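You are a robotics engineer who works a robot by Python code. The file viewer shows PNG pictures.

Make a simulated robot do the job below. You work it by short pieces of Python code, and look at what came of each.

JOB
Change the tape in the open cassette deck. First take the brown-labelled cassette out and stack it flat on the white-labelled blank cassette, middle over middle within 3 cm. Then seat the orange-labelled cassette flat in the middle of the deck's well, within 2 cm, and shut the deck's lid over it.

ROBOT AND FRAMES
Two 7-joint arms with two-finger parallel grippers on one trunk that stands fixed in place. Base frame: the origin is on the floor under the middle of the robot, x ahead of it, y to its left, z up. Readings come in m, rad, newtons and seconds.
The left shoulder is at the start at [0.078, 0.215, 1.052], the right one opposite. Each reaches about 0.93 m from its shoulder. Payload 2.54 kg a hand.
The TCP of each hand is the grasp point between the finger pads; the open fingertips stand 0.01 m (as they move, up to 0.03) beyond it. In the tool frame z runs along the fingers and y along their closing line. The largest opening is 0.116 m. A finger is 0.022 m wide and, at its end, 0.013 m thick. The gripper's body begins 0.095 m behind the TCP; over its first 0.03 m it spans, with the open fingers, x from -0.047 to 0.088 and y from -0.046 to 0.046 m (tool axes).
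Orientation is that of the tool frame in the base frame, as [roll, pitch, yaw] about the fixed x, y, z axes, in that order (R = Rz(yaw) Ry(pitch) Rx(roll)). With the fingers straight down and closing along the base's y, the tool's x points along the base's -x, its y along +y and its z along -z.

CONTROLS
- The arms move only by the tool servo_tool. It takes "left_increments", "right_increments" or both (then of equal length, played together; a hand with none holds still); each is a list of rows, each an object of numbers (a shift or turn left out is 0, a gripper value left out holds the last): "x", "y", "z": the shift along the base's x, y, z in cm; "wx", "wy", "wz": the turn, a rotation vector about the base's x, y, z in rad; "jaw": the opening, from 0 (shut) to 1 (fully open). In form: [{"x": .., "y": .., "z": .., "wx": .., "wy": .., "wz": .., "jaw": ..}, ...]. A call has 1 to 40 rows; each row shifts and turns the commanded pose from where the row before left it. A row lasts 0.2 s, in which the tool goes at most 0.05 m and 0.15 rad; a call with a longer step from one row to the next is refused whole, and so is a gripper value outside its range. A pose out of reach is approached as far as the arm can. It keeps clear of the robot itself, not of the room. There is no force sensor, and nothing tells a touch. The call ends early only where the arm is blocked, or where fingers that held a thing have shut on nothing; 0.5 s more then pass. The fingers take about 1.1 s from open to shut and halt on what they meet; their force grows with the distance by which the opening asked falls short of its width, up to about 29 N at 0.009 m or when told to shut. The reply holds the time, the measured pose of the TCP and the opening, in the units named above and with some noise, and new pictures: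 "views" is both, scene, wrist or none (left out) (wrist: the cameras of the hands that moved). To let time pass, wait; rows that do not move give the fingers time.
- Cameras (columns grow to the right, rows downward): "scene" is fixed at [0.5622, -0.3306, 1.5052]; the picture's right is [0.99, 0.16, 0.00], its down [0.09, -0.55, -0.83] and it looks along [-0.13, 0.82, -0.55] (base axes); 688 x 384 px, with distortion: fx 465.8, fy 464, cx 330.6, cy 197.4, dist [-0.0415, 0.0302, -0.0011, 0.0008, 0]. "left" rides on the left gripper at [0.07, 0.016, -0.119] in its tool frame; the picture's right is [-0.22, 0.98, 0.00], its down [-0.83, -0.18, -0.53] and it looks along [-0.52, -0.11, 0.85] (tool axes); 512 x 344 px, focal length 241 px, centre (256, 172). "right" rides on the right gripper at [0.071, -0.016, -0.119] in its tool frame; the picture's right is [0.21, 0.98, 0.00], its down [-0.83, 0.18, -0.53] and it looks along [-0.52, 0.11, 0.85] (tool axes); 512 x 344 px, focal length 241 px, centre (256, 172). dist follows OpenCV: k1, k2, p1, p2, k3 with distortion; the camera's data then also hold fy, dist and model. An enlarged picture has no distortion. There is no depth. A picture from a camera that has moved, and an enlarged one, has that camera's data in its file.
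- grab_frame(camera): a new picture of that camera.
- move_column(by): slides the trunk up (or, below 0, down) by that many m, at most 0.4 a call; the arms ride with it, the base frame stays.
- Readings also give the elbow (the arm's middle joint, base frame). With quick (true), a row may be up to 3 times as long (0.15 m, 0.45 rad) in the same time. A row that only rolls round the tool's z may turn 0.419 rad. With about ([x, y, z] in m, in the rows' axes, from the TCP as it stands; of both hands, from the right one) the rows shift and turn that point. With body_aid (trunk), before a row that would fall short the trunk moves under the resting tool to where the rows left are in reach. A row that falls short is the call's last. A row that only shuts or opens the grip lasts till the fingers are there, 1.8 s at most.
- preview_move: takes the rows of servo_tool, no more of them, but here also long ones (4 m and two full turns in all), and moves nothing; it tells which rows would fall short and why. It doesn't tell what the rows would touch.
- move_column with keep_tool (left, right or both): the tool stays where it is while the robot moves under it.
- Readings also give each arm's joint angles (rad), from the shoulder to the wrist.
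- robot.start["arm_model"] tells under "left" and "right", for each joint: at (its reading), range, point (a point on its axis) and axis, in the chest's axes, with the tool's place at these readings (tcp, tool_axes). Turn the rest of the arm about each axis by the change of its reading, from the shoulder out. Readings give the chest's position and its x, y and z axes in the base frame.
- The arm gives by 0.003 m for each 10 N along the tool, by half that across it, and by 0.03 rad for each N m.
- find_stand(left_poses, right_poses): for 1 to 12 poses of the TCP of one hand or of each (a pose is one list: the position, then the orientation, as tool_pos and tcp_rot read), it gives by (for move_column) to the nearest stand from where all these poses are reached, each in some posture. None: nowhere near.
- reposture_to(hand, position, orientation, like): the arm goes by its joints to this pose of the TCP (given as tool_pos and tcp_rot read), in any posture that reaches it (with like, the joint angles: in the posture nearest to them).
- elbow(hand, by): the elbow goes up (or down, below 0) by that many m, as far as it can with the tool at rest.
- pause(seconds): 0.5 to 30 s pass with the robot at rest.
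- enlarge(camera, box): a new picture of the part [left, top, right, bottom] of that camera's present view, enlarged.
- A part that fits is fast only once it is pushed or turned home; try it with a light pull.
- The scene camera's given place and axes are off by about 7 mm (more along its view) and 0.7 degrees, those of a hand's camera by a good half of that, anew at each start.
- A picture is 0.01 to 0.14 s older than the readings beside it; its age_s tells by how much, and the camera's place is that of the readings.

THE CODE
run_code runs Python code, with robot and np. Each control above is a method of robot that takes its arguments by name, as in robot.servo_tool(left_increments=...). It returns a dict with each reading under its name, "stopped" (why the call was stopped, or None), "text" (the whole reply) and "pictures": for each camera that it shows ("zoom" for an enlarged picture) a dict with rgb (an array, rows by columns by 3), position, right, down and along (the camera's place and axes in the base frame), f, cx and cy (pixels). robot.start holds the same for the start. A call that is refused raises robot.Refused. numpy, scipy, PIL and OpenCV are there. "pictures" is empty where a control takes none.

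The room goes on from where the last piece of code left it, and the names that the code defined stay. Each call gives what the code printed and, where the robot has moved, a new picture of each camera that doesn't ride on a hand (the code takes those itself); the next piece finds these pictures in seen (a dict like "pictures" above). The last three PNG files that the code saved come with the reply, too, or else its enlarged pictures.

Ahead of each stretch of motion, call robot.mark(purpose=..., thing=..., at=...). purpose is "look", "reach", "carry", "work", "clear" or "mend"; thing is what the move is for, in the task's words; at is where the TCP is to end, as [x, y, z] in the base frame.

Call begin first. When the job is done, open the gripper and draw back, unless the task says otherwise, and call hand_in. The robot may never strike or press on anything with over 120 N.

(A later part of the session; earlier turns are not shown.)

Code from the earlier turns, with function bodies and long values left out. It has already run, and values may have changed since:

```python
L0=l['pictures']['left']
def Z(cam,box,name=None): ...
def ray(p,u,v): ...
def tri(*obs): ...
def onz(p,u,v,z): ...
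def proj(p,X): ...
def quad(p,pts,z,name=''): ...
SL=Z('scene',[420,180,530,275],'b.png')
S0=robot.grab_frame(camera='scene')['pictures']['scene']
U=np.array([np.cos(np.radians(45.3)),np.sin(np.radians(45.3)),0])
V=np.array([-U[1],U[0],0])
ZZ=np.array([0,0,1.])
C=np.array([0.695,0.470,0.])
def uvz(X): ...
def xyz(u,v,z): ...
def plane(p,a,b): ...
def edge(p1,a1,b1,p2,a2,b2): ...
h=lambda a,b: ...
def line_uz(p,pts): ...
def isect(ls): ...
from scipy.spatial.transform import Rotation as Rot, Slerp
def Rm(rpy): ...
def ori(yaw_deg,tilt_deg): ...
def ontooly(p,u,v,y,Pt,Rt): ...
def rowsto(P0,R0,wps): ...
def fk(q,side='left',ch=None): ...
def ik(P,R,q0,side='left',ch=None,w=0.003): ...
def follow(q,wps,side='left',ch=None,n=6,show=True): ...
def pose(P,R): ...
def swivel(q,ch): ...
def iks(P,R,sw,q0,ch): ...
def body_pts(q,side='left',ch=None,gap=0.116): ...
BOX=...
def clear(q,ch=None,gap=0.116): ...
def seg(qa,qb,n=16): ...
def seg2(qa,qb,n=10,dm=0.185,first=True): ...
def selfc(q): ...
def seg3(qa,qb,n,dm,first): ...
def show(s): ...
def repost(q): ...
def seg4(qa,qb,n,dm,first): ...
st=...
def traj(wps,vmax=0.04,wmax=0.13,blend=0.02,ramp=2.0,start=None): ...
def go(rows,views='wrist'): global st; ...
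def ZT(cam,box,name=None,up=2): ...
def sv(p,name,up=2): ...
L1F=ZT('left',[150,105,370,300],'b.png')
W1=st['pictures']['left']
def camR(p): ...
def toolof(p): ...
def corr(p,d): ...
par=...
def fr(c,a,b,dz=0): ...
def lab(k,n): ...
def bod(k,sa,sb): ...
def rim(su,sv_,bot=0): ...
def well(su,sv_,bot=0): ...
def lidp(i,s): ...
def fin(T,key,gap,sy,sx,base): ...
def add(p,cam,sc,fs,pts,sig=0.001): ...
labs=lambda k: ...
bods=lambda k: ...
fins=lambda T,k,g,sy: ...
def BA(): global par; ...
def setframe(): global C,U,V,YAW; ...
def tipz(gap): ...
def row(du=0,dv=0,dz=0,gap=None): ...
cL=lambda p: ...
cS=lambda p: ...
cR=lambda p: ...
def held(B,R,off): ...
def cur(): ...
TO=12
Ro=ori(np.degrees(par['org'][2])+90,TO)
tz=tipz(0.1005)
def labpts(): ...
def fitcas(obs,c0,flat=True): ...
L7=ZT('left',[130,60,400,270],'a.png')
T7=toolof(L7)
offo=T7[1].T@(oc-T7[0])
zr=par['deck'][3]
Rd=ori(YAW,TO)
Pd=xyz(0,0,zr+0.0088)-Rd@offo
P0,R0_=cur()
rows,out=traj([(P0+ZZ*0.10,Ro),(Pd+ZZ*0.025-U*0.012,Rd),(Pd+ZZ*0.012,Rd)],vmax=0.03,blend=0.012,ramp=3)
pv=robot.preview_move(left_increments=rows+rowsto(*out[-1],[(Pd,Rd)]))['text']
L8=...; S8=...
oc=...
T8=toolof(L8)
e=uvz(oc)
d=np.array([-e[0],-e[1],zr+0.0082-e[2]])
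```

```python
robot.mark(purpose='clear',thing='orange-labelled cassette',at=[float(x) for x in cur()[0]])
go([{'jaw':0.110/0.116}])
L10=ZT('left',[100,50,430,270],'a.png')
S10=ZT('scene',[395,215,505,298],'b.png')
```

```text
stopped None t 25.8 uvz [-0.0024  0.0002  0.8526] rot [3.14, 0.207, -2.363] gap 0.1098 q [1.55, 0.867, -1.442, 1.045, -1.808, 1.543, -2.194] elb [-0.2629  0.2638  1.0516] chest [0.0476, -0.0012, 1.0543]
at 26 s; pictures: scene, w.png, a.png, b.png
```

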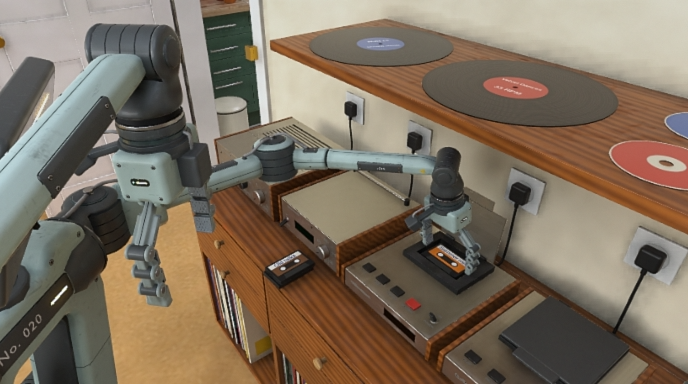

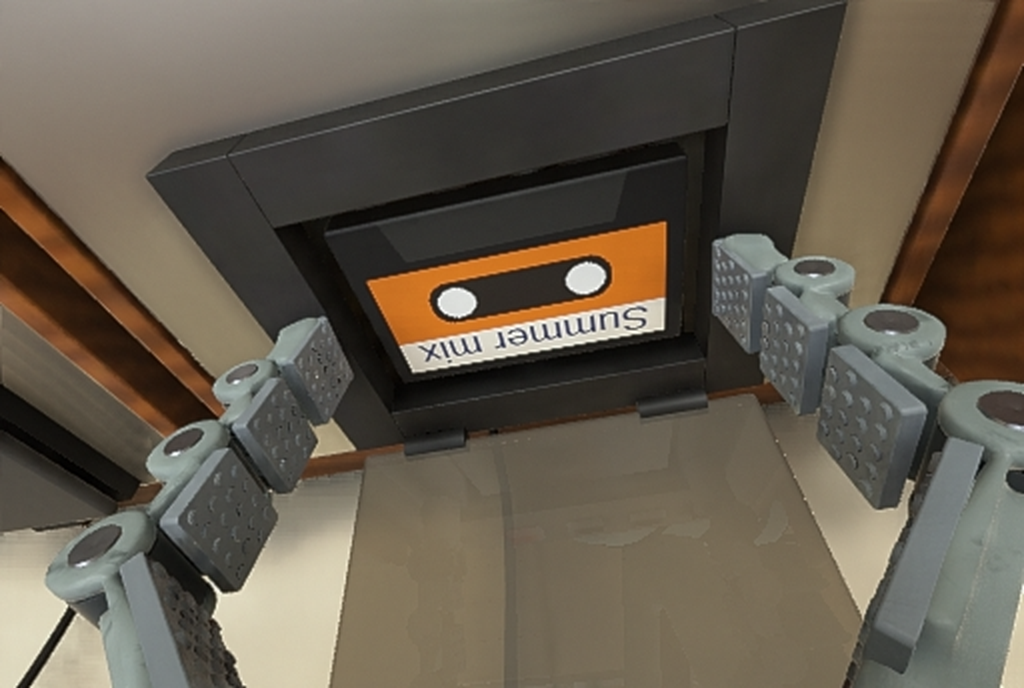

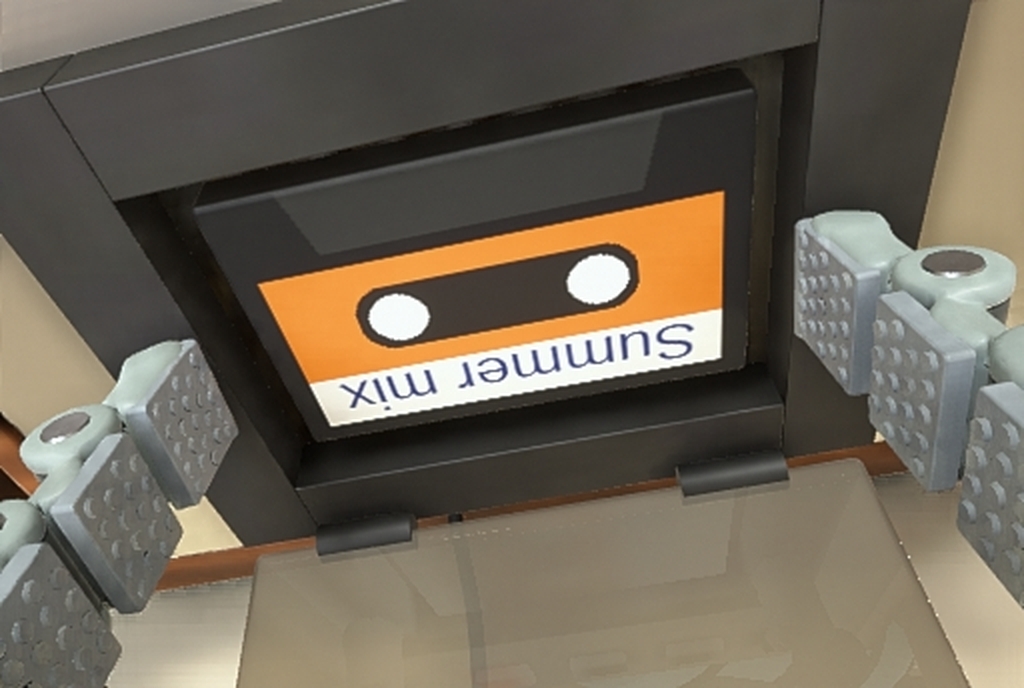

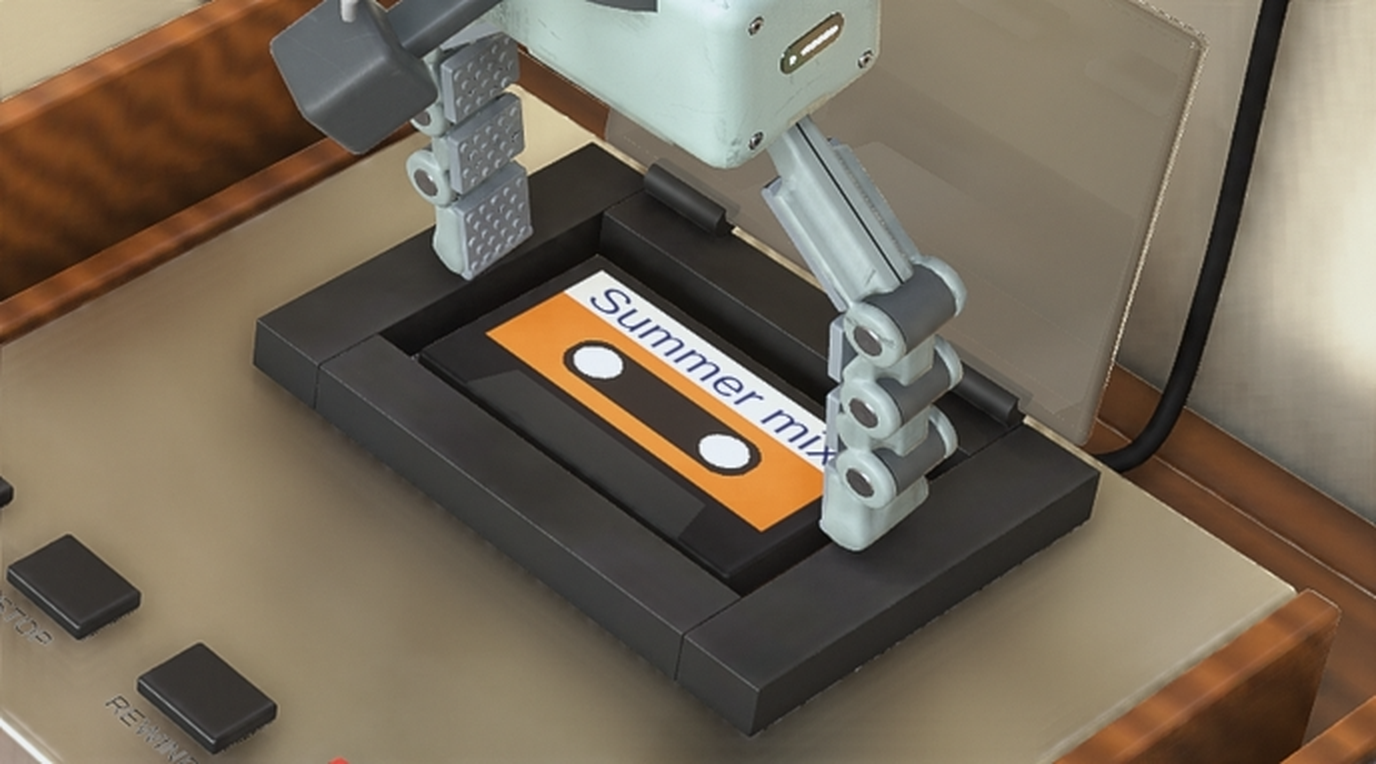

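```python
oc,oR=fitcas([(cL(L10),2,[(721,357),(332,426),(724,191),(258,284),(598,279),(399,317)]),(cS(S10),2,[(600,270),None,(486,334),(763,530),(597,359),(722,451)])],np.r_[C[:2],-0.79,0.833],flat=False)
def t2(a,b): X,e=tri((cL(L10),a[0]/2,a[1]/2),(cS(S10),b[0]/2,b[1]/2));return uvz(X),e
print('barrel',t2((678,480),(724,220)),t2((318,541),(1016,410)))
print('lid foot',t2((256,560),(1090,445)))
for a,b in zip([(793,556),(404,608),(711,634),(497,661)],[(246,34),(471,156),(302,26),(424,90)]):
    X,e=tri((cL(L1F),a[0]/2,a[1]/2),(cS(SL),*b));print(uvz(X),e)
print(isect(line_uz(cS(S0),[h(600,137),h(1376,486)])+line_uz(cL(L0),[h(440,688),h(1024,208)])))
for z in (1.20,1.21,1.22,1.23,1.24):
    s_=cS(S0);print(z,np.linalg.norm(onz(s_,*h(845,168),z)-onz(s_,*h(1236,205),z)).round(3),uvz(onz(s_,*h(772,38),z)),uvz(onz(s_,*h(1376,195),z)),uvz(onz(s_,*h(1376,440),z)))
print('socket',[uvz(tri((cL(W1),*h(*a)),(cS(S0),*h(*b)))[0]) for a,b in [((590,647),(1027,336)),((488,656),(1091,362))]])
SLd=ZT('scene',[440,180,515,235],'a.png')
```

```text
cas uvz [0.0009 0.0023 0.8306] yaw -45.65 tilt [ 1.2 -0.2] rms mm 0.69
barrel (array([0.0577, 0.0344, 0.8398]), [0.0004, 0.0004]) (array([ 0.0575, -0.0562,  0.8402]), [0.0007, 0.0007])
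lid foot (array([ 0.0613, -0.0746,  0.8401]), [0.0007, 0.0007])
[0.0687 0.0741 0.9529] [0.0001, 0.0001]
[ 0.0693 -0.0743  0.9533] [0.0008, 0.0008]
[0.0691 0.0387 0.9756] [0.0001, 0.0001]
[ 0.0706 -0.0398  0.9753] [0.0002, 0.0002]
(array([-0.1303,  1.1928]), [np.float64(-30.84), np.float64(-30.59), np.float64(-43.76), np.float64(-43.71)])
1.2 0.343 [0.3099 0.5802 1.2   ] [ 0.3179 -0.2207  1.2   ] [-0.0944 -0.3791  1.2   ]
1.21 0.332 [0.2784 0.5459 1.21  ] [ 0.2862 -0.2291  1.21  ] [-0.1128 -0.3824  1.21  ]
1.22 0.321 [0.247  0.5116 1.22  ] [ 0.2545 -0.2376  1.22  ] [-0.1312 -0.3857  1.22  ]
1.23 0.31 [0.2156 0.4773 1.23  ] [ 0.2228 -0.246   1.23  ] [-0.1496 -0.389   1.23  ]
1.24 0.299 [0.1841 0.443  1.24  ] [ 0.1911 -0.2544  1.24  ] [-0.1679 -0.3924  1.24  ]
socket [array([ 0.177 , -0.0004,  1.0036]), array([ 0.1766, -0.0795,  1.0048])]
at 26 s; pictures: a.png
```

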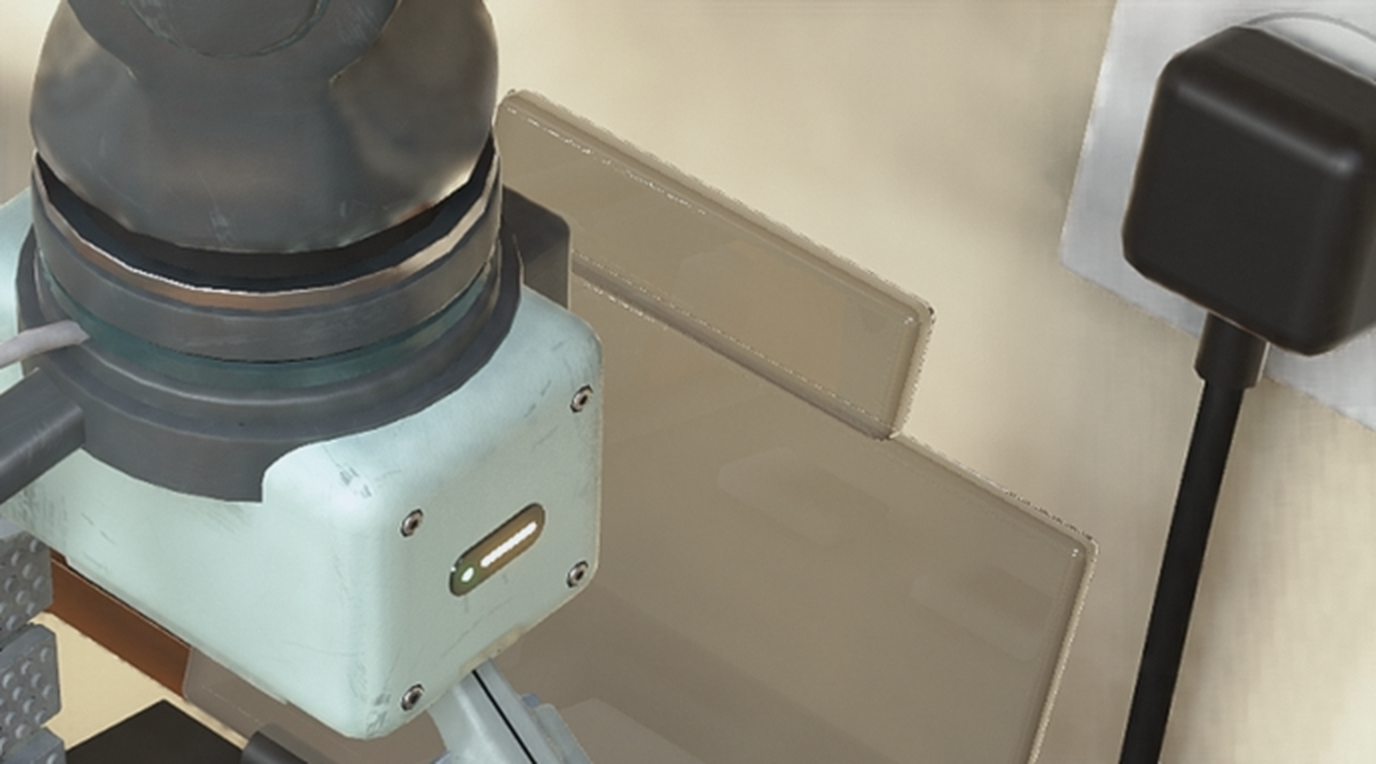

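```python
BOX['shelf']=([-0.17,-2,1.195],[0.3,0.6,1.245])
HU,HZ=0.0577,0.840;RP_=0.133
zp=tipz(0.079)-0.009;print(zp)
def lidpose(th,t,r=RP_,v=-0.0004):
    R=ori(YAW,t);a=np.radians(th);return xyz(HU-r*np.cos(a),v,HZ+r*np.sin(a))-R[:,2]*zp,R
Pl,Rl=lidpose(95,57)
P0,R0_=cur()
rows,out=traj([(xyz(-0.002,0,0.88),ori(YAW,19)),(xyz(0.012,0,0.945),ori(YAW,45)),(Pl-U*0.032+ZZ*0.003,Rl),(Pl,Rl)],vmax=0.025,wmax=0.12,blend=0.008,ramp=2.5)
rows[3]['jaw']=0.098/0.116
q=np.array(st['left_joint angles']);ch=np.array(st['chest position'])
arc=[lidpose(th,42+15*th/95) for th in np.linspace(95,0,8)[1:]]
for P,R in out+arc:
    q,e=ik(P,R,q,ch=ch);tip=[uvz(P+R@np.array([sx*.0105,0,tipz(.098)])) for sx in (1,-1)]
    print(uvz(P).round(3),q.round(2),'shelf',round(clear(q,ch)[0]['shelf'],3),'tips',tip[0][[0,2]].round(3),tip[1][[0,2]].round(3),'cam',uvz(P+R@np.array([.088,0,-.095]))[[0,2]].round(3))
pv=robot.preview_move(left_increments=rows+rowsto(*out[-1],arc))['text'];print(pv)
if pv.startswith('every'):
    robot.mark(purpose='reach',thing="deck's lid",at=[float(x) for x in Pl])
    go(rows)
    L11=ZT('left',[130,60,400,250],'a.png')
    S11=ZT('scene',[420,165,520,240],'b.png')
```

```text
0.011496113639123071
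[-0.002  0.001  0.857] [ 1.56  0.88 -1.44  1.07 -1.82  1.54 -2.18] shelf 0.061 tips [-0.009  0.84 ] [0.011 0.845] cam [-0.109  0.93 ]
[-0.002  0.     0.871] [ 1.58  0.9  -1.45  1.14 -1.87  1.53 -2.14] shelf 0.051 tips [-0.008  0.854] [0.012 0.86 ] cam [-0.113  0.937]
[0.   0.   0.89] [ 1.6   0.94 -1.46  1.25 -1.95  1.51 -2.07] shelf 0.041 tips [-0.004  0.872] [0.015 0.88 ] cam [-0.118  0.943]
[0.003 0.    0.905] [ 1.61  0.97 -1.47  1.34 -2.04  1.49 -2.01] shelf 0.036 tips [0.001 0.887] [0.02  0.898] cam [-0.12   0.945]
[ 0.007 -0.     0.921] [ 1.62  0.99 -1.49  1.42 -2.14  1.47 -1.95] shelf 0.034 tips [0.007 0.903] [0.024 0.915] cam [-0.12   0.947]
[ 0.01  -0.     0.937] [ 1.63  1.01 -1.5   1.49 -2.24  1.46 -1.89] shelf 0.035 tips [0.012 0.919] [0.028 0.933] cam [-0.119  0.949]
[ 0.016 -0.     0.955] [ 1.64  1.02 -1.51  1.53 -2.34  1.45 -1.85] shelf 0.036 tips [0.02  0.937] [0.034 0.953] cam [-0.113  0.953]
[ 0.025 -0.     0.973] [ 1.65  1.03 -1.53  1.56 -2.45  1.43 -1.81] shelf 0.037 tips [0.03  0.956] [0.043 0.974] cam [-0.104  0.957]
[ 0.041 -0.     0.98 ] [ 1.65  1.02 -1.54  1.52 -2.49  1.39 -1.82] shelf 0.039 tips [0.048 0.964] [0.059 0.981] cam [-0.086  0.958]
[ 0.055 -0.     0.979] [ 1.65  1.01 -1.54  1.47 -2.49  1.36 -1.84] shelf 0.04 tips [0.062 0.962] [0.073 0.98 ] cam [-0.073  0.957]
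[ 0.06  -0.     0.979] [ 1.65  1.   -1.54  1.45 -2.49  1.35 -1.85] shelf 0.04 tips [0.066 0.962] [0.078 0.98 ] cam [-0.068  0.957]
[ 0.028 -0.     0.978] [ 1.66  1.03 -1.53  1.55 -2.45  1.43 -1.82] shelf 0.034 tips [0.034 0.961] [0.046 0.978] cam [-0.1    0.961]
[-0.002 -0.     0.97 ] [ 1.66  1.05 -1.52  1.64 -2.42  1.49 -1.78] shelf 0.037 tips [0.004 0.953] [0.016 0.97 ] cam [-0.13   0.958]
[-0.029 -0.     0.955] [ 1.64  1.06 -1.52  1.72 -2.39  1.54 -1.73] shelf 0.051 tips [-0.024  0.938] [-0.011  0.954] cam [-0.158  0.948]
[-0.052 -0.     0.934] [ 1.62  1.07 -1.53  1.79 -2.37  1.56 -1.68] shelf 0.071 tips [-0.048  0.917] [-0.034  0.933] cam [-0.181  0.932]
[-0.069 -0.     0.909] [ 1.58  1.08 -1.54  1.83 -2.36  1.56 -1.63] shelf 0.094 tips [-0.066  0.891] [-0.051  0.906] cam [-0.198  0.911]
[-0.08  -0.     0.879] [ 1.54  1.08 -1.55  1.84 -2.36  1.54 -1.59] shelf 0.116 tips [-0.077  0.862] [-0.062  0.876] cam [-0.209  0.886]
[-0.083 -0.     0.849] [ 1.5   1.08 -1.57  1.83 -2.35  1.5  -1.57] shelf 0.136 tips [-0.081  0.831] [-0.065  0.845] cam [-0.212  0.86 ]
every row is in reach
stopped None t 28.4 uvz [0.0596 0.0002 0.9769] rot [3.138, 0.996, -2.367] gap 0.0977 q [1.646, 0.998, -1.536, 1.45, -2.489, 1.349, -1.848] elb [-0.2675  0.3113  1.0707] chest [0.0476, -0.0011, 1.0543]
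at 28 s; pictures: scene, w.png, a.png, b.png
```

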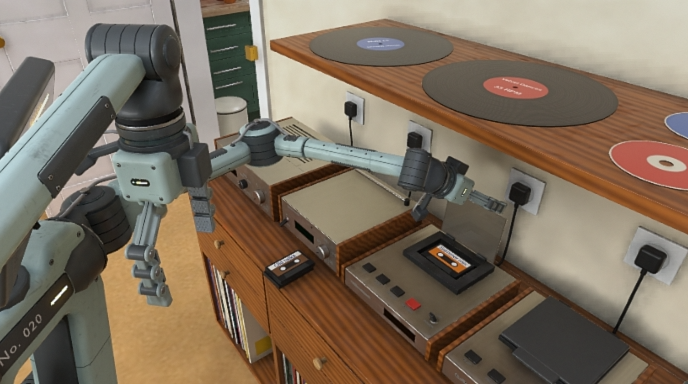

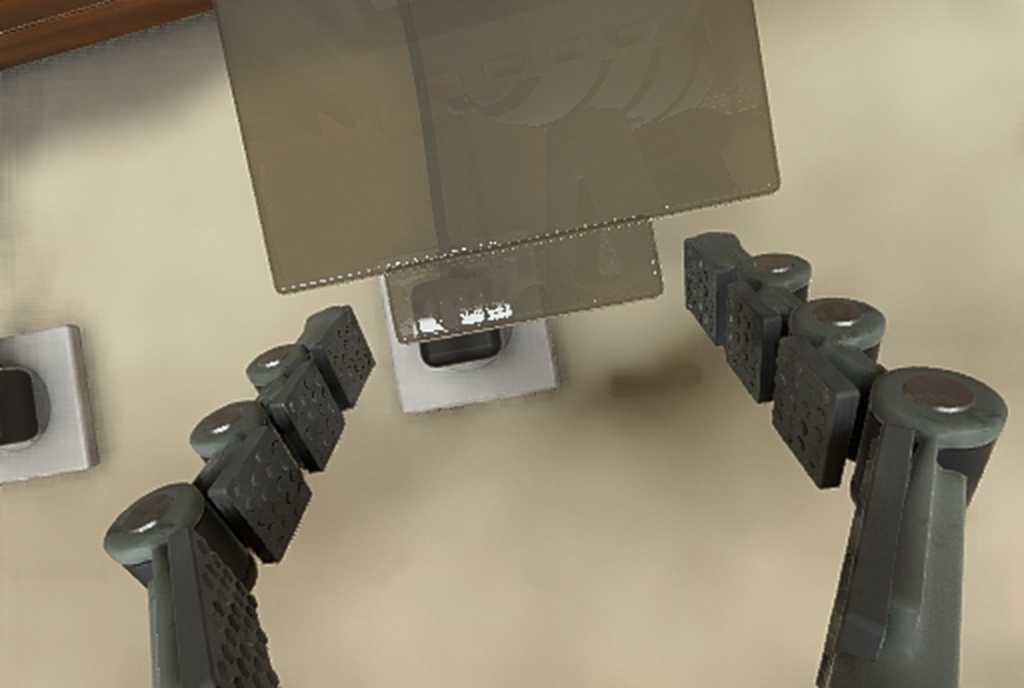

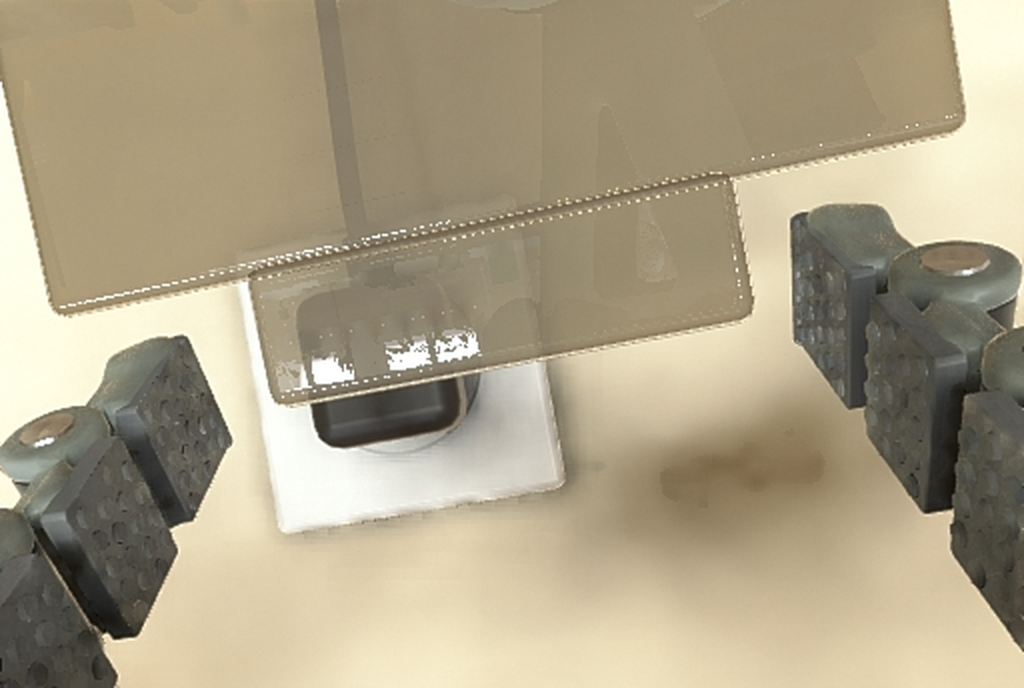

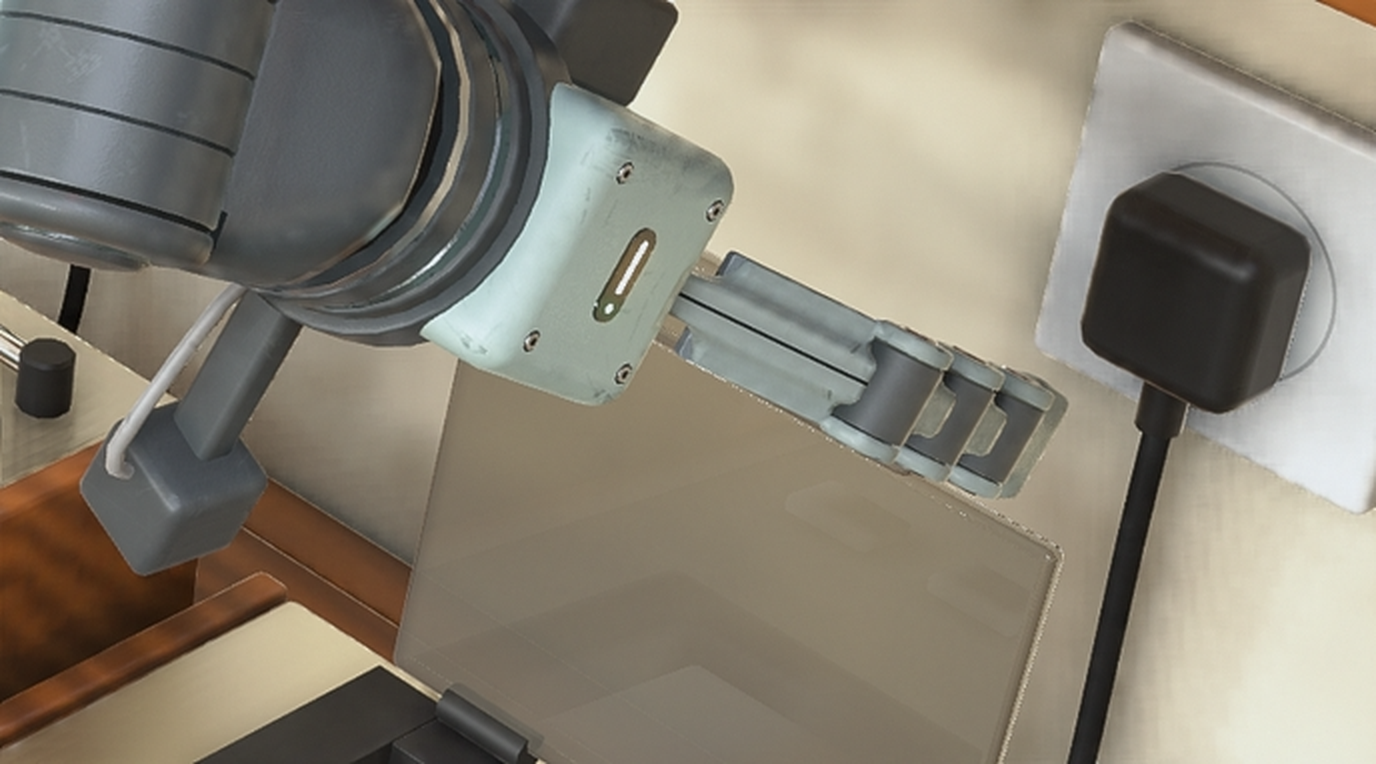

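```python
T11=toolof(L11);print(uvz(T11[0]),uvz(Pl));tt=[]
for a,b in [((752,316),(513,92)),((277,406),(932,308)),((55,316),(1095,543))]:
    X,e=tri((cL(L11),a[0]/2,a[1]/2),(cS(SLd),b[0]/2,b[1]/2));tt.append(T11[1].T@(X-T11[0]));print(uvz(X),e,'tool',tt[-1])
print('tip z',tipz(0.079))
m=(tt[0]+tt[1])/2
if abs(m[1])<0.003 and abs(m[0]+0.003)<0.004 and abs(m[2]-0.01)<0.004:
    go([row(0,float(m[1]),0.001,0.088),{'jaw':0.0765/0.116}])
    L12=ZT('left',[130,60,400,250],'a.png')
    S12=ZT('scene',[420,165,520,240],'b.png')
```

```text
[ 0.0605 -0.0025  0.9764] [ 0.0597 -0.0004  0.9788]
[0.0714 0.0395 0.9738] [0.0003, 0.0003] tool [-0.0037  0.042   0.0106]
[ 0.0712 -0.0397  0.9744] [0.0012, 0.0012] tool [-0.0042 -0.0372  0.0099]
[ 0.0687 -0.0748  0.9524] [0.0015, 0.0015] tool [ 0.0155 -0.0724  0.0196]
tip z 0.02049611363912307
stopped None t 29.3 uvz [0.0591 0.0008 0.9784] rot [3.138, 0.996, -2.367] gap 0.0799 q [1.648, 1.007, -1.534, 1.461, -2.487, 1.351, -1.848] elb [-0.2671  0.3152  1.0702] chest [0.0476, -0.0012, 1.0543]
at 29 s; pictures: scene, w.png, a.png, b.png
```

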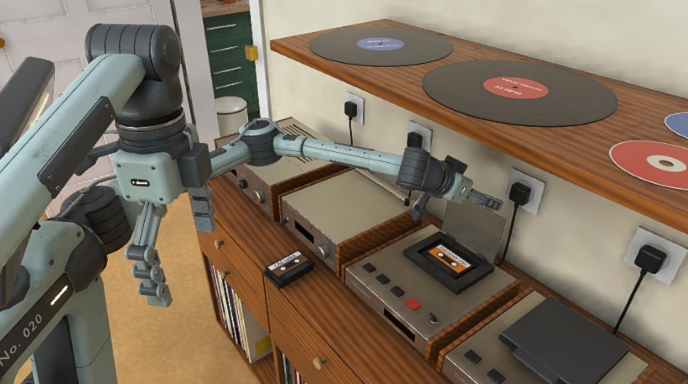

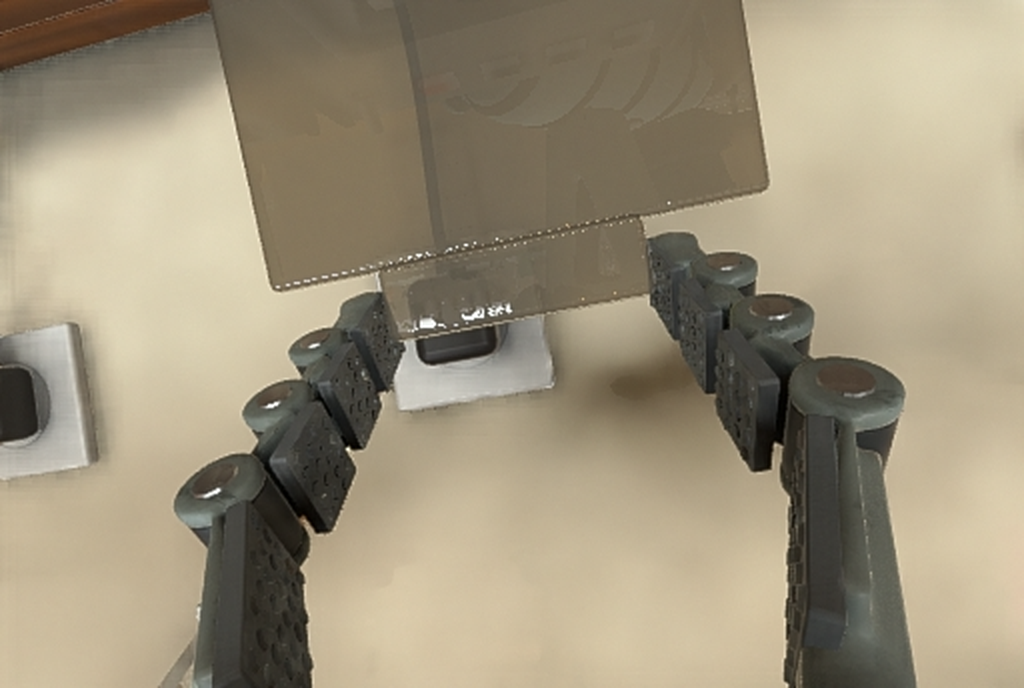

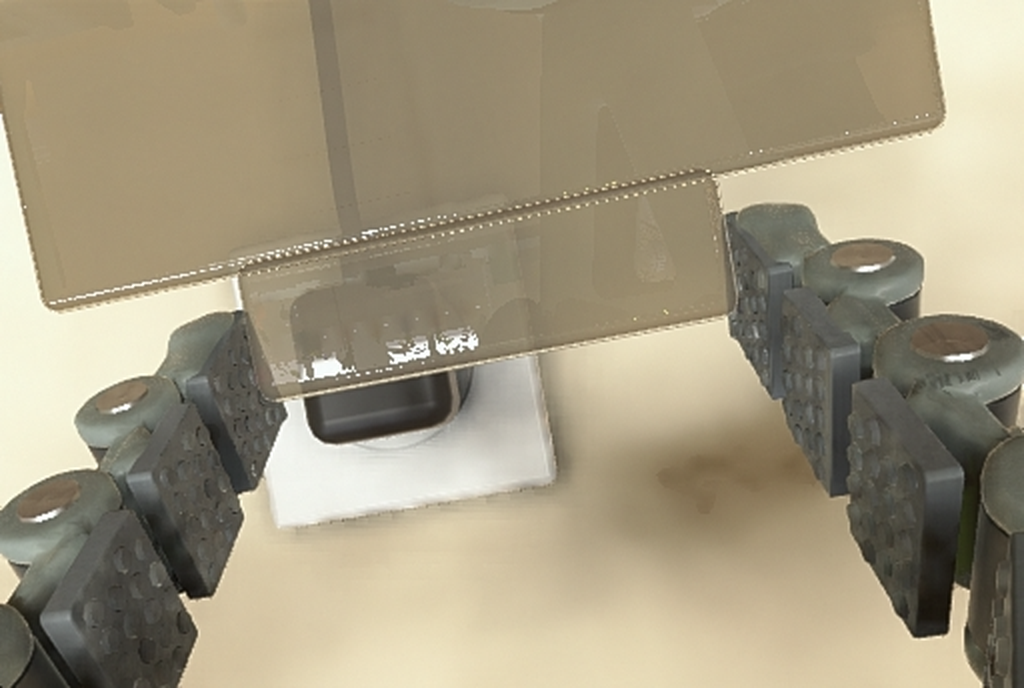

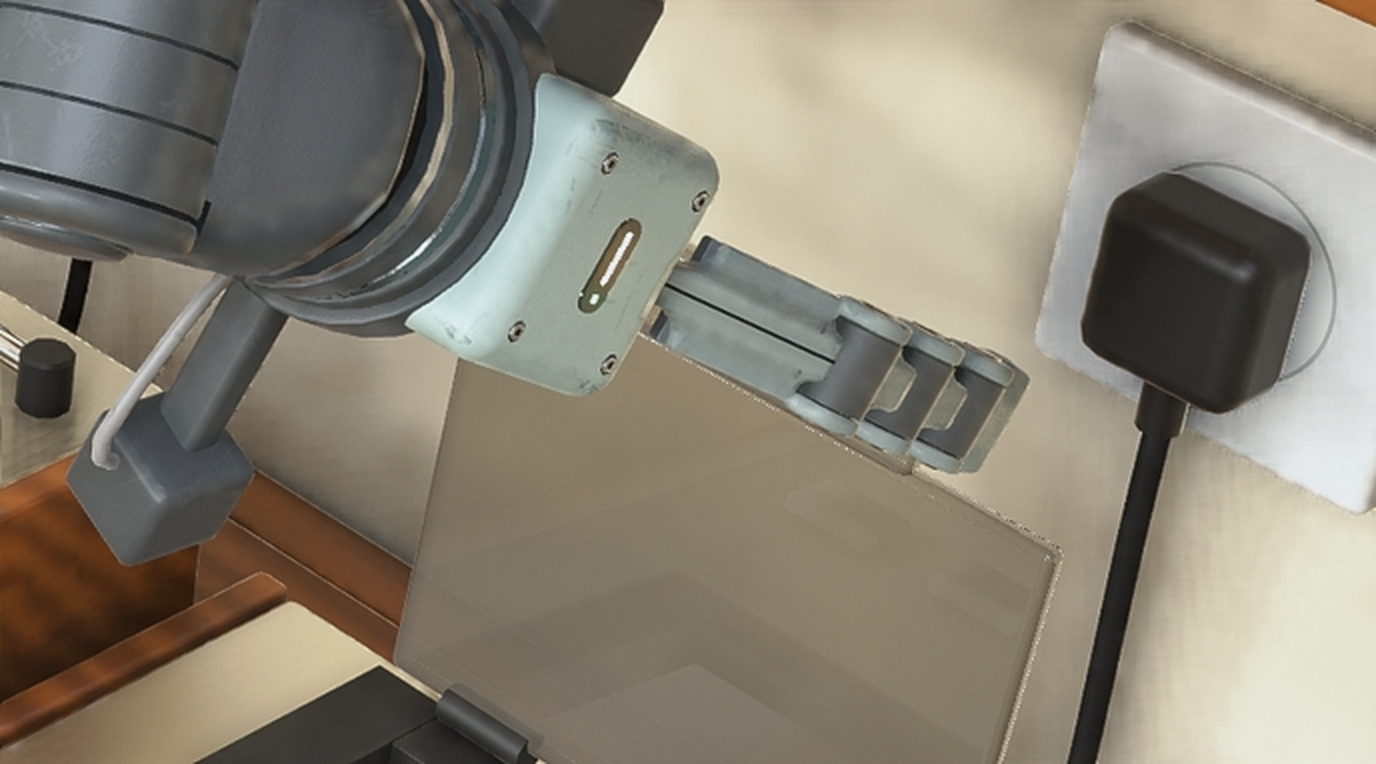

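```python
P0,R0_=cur();pv_=np.array([-0.0015,0,0.011]);X0=uvz(P0+R0_@pv_)
r0=np.hypot(X0[0]-HU,X0[2]-HZ);th0=np.degrees(np.arctan2(X0[2]-HZ,HU-X0[0]));print(r0,th0,X0)
RL0=R0_.copy()
def lidpose2(th,r=None):
    r=r or r0;R=Rot.from_rotvec(V*np.radians(14*(1-th/th0))).as_matrix()@RL0;a=np.radians(th)
    return xyz(HU-r*np.cos(a),X0[1],HZ+r*np.sin(a))-R@pv_,R
print(np.degrees(np.arccos(-lidpose2(0)[1][2,2])))
robot.mark(purpose='work',thing="deck's lid",at=[float(x) for x in lidpose2(0)[0]])
ths=th0-np.cumsum([2,5,7,8,8,8,8,6,3])
go(rowsto(P0,R0_,[lidpose2(t) for t in ths]));print(ths[-1],uvz(lidpose2(ths[-1])[0]))
L13=ZT('left',[130,60,400,250],'a.png')
S13=ZT('scene',[385,195,515,300],'b.png')
```

```text
0.13356284963204515 94.49718081653658 [0.0682 0.0013 0.9732]
43.03024310096249
stopped None t 31.4 uvz [-0.0512  0.0015  0.9323] rot [3.14, 0.856, -2.361] gap 0.0799 q [1.646, 1.079, -1.569, 1.798, -2.377, 1.557, -1.66] elb [-0.2753  0.3368  1.0629] chest [0.0491, 0.0003, 1.0516]
39.497180816536584 [-0.0546  0.0013  0.9311]
at 31 s; pictures: scene, w.png, a.png, b.png
```

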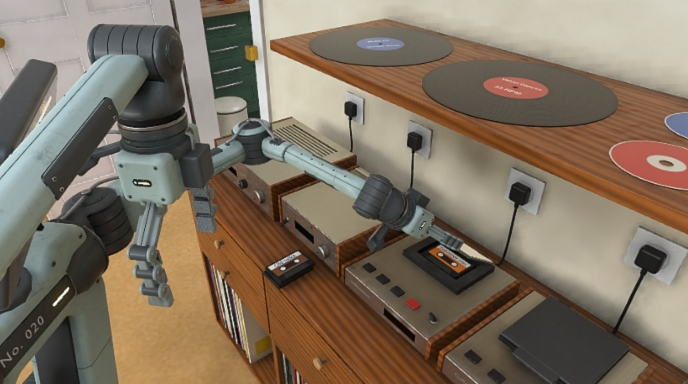

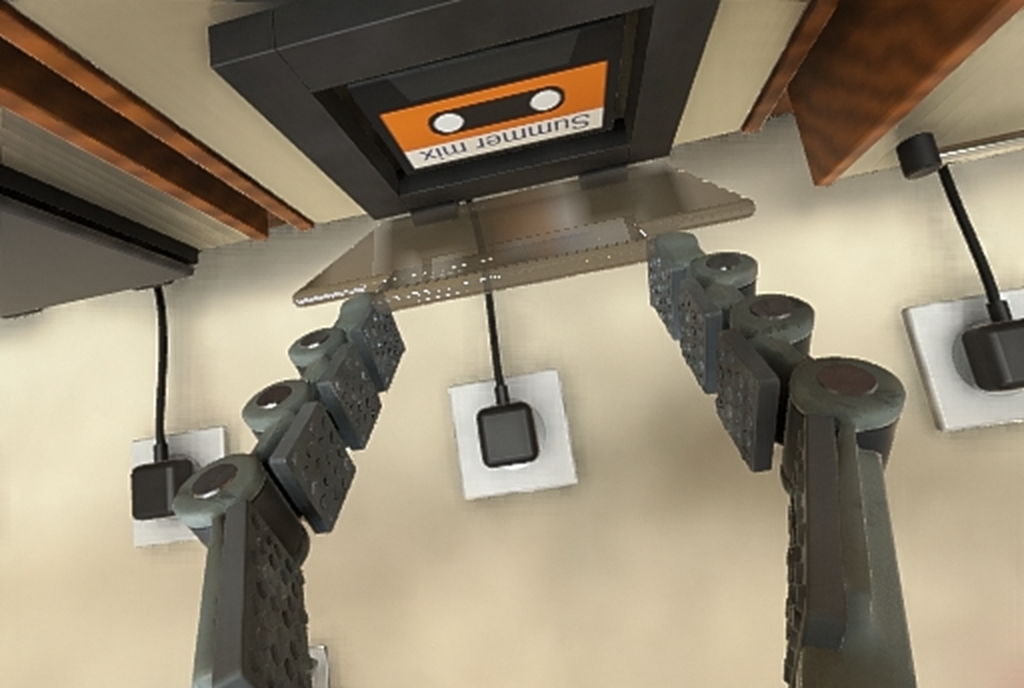

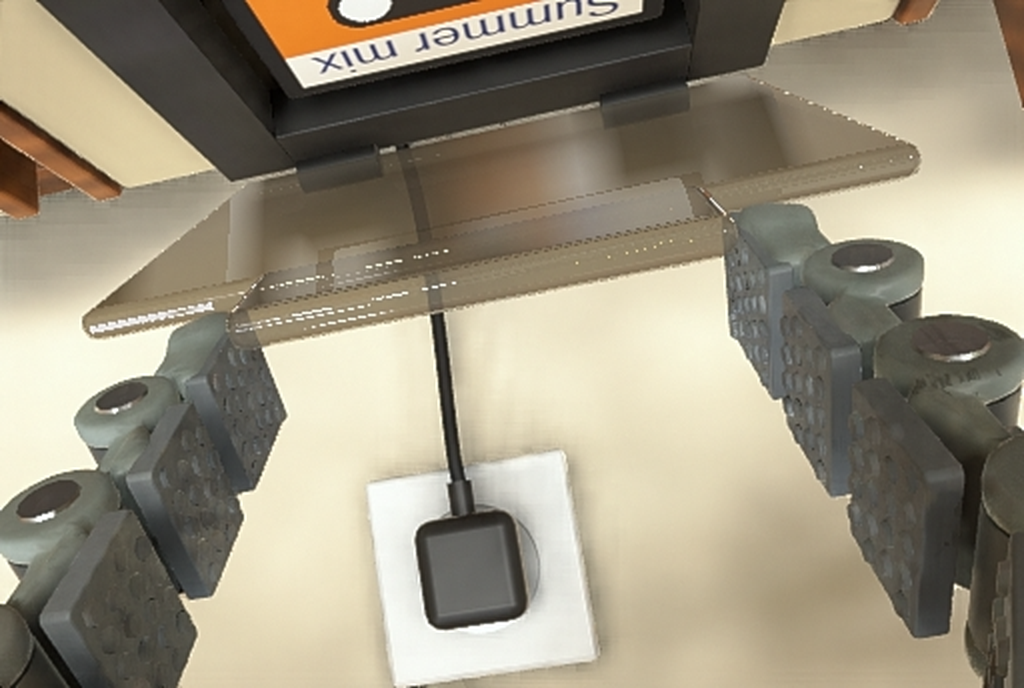

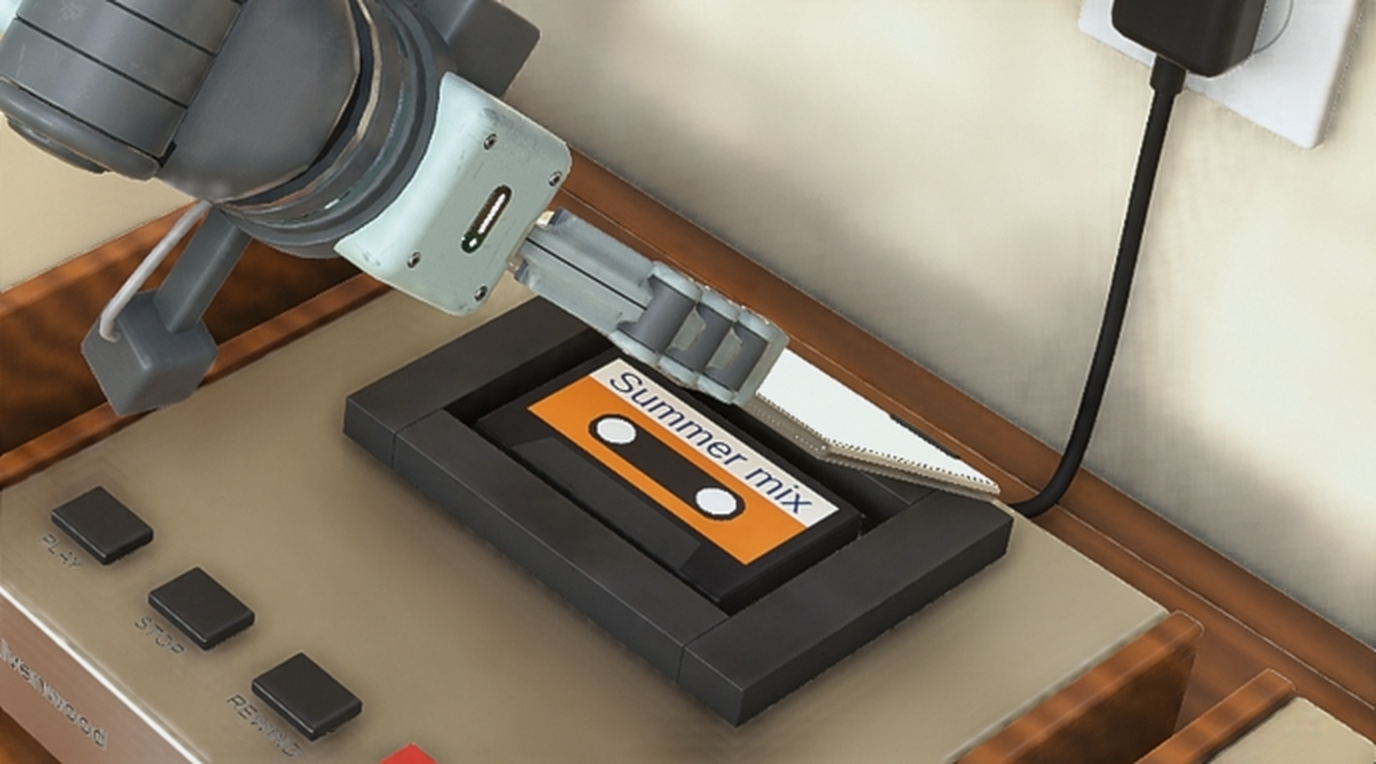

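```python
T13=toolof(L13);print(uvz(T13[0]))
X,e=tri((cL(L13),87/2,325/2),(cS(S13),828/2,452/2));Xu=uvz(X);print(Xu,e,np.degrees(np.arctan2(Xu[2]-HZ,HU-Xu[0])),np.hypot(Xu[2]-HZ,HU-Xu[0]),T13[1].T@(X-T13[0]))
for a,y in [((233,328),-.04),((728,235),.04),((87,325),-.075),((918,157),.075),((265,274),-.04),((700,187),.04),((240,312),-.04),((727,213),.04),((287,412),-.04),((728,338),.04)]:
    t_=ontooly(cL(L13),a[0]/2,a[1]/2,y,*T13);print(a,t_,uvz(T13[0]+T13[1]@t_))
print('deck moved?',uvz(onz(cS(S13),742/2,689/2,zr)),uvz(onz(cS(S10),757/2,687/2,zr)))
```

```text
[-0.0507 -0.0002  0.9301]
[-0.0338 -0.0742  0.9036] [0.0012, 0.0012] 34.79861455298276 0.11141957089421052 [ 0.009  -0.0741  0.03  ]
(233, 328) [ 0.0121 -0.04    0.0106] [-0.0506 -0.0401  0.914 ]
(728, 235) [0.0088 0.04   0.0157] [-0.0446  0.0399  0.9133]
(87, 325) [ 0.0099 -0.075   0.0308] [-0.0338 -0.0751  0.9024]
(918, 157) [0.0093 0.075  0.0307] [-0.0337  0.0749  0.9031]
(265, 274) [ 0.0114 -0.04    0.0338] [-0.0326 -0.0401  0.8993]
(700, 187) [0.0099 0.04   0.0362] [-0.0299  0.0399  0.899 ]
(240, 312) [ 0.0124 -0.04    0.0158] [-0.0468 -0.0401  0.9103]
(727, 213) [0.0126 0.04   0.0153] [-0.0474  0.0399  0.9107]
(287, 412) [-0.0096 -0.04    0.0188] [-0.0301 -0.0401  0.925 ]
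(728, 338) [-0.0132  0.04    0.0219] [-0.0255  0.0399  0.9258]
deck moved? [-0.0595 -0.0789  0.8349] [-0.0591 -0.0786  0.8349]
at 31 s; pictures: none, as the robot has not moved
```

```python
P0,R0_=cur();pv_=np.array([0.0095,0,0.019]);X0=uvz(P0+R0_@pv_)
r0=np.hypot(X0[0]-HU,X0[2]-HZ);th0=np.degrees(np.arctan2(X0[2]-HZ,HU-X0[0]));print(r0,th0,X0);RL0=R0_.copy()
def lidpose3(th):
    dt=np.interp(th,[-5,0,8,th0-18,th0-11,th0],[6,6,9,12,10.5,0]);R=Rot.from_rotvec(-V*np.radians(dt)).as_matrix()@RL0;a=np.radians(th)
    return xyz(HU-r0*np.cos(a),X0[1],HZ+r0*np.sin(a))-R@pv_,R
w=np.array([2,4,5,5,5,5,4,3,1.5]);ths=th0-np.cumsum(w)/w.sum()*(th0-0.3)
out=[lidpose3(t) for t in ths]
for P,R in out: print(np.degrees(np.arccos(-R[2,2])).round(1),uvz(P).round(3),'cam',uvz(P+R@[.088,0,-.095]).round(3),uvz(P+R@[.105,0,-.135]).round(3))
rows=rowsto(P0,R0_,out);pv=robot.preview_move(left_increments=rows)['text'];print(pv)
if pv.startswith('every') and min((P+R@[.088,0,-.095])[2] for P,R in out)>0.838:
    go(rows)
    L14=ZT('left',[130,60,400,250],'a.png')
    S14=ZT('scene',[385,215,505,300],'b.png')
```

```text
0.12314731923072732 35.36258778488254 [-0.0427  0.0005  0.9113]
51.0 [-0.054  0.     0.927] cam [-0.183  0.     0.918] [-0.225  0.     0.93 ]
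54.9 [-0.06   0.     0.919] cam [-0.188  0.     0.902] [-0.231  0.     0.911]
59.6 [-0.066  0.     0.908] cam [-0.193  0.     0.88 ] [-0.236  0.     0.886]
60.7 [-0.071  0.     0.898] cam [-0.197  0.     0.868] [-0.24   0.     0.872]
60.0 [-0.073  0.     0.888] cam [-0.2    0.     0.859] [-0.243  0.     0.864]
58.4 [-0.075  0.     0.877] cam [-0.202  0.     0.852] [-0.245  0.     0.859]
56.9 [-0.076  0.     0.869] cam [-0.203  0.     0.847] [-0.246  0.     0.855]
55.7 [-0.076  0.     0.862] cam [-0.204  0.     0.843] [-0.246  0.     0.852]
55.2 [-0.076  0.     0.859] cam [-0.204  0.     0.841] [-0.246  0.     0.85 ]
every row is in reach
stopped None t 33.5 uvz [-0.0775  0.0004  0.862 ] rot [-3.136, 0.966, -2.359] gap 0.0799 q [1.506, 1.08, -1.655, 1.918, -2.615, 1.543, -1.436] elb [-0.2756  0.3395  1.0386] chest [0.0488, 0.0009, 1.0515]
at 34 s; pictures: scene, w.png, a.png, b.png
```

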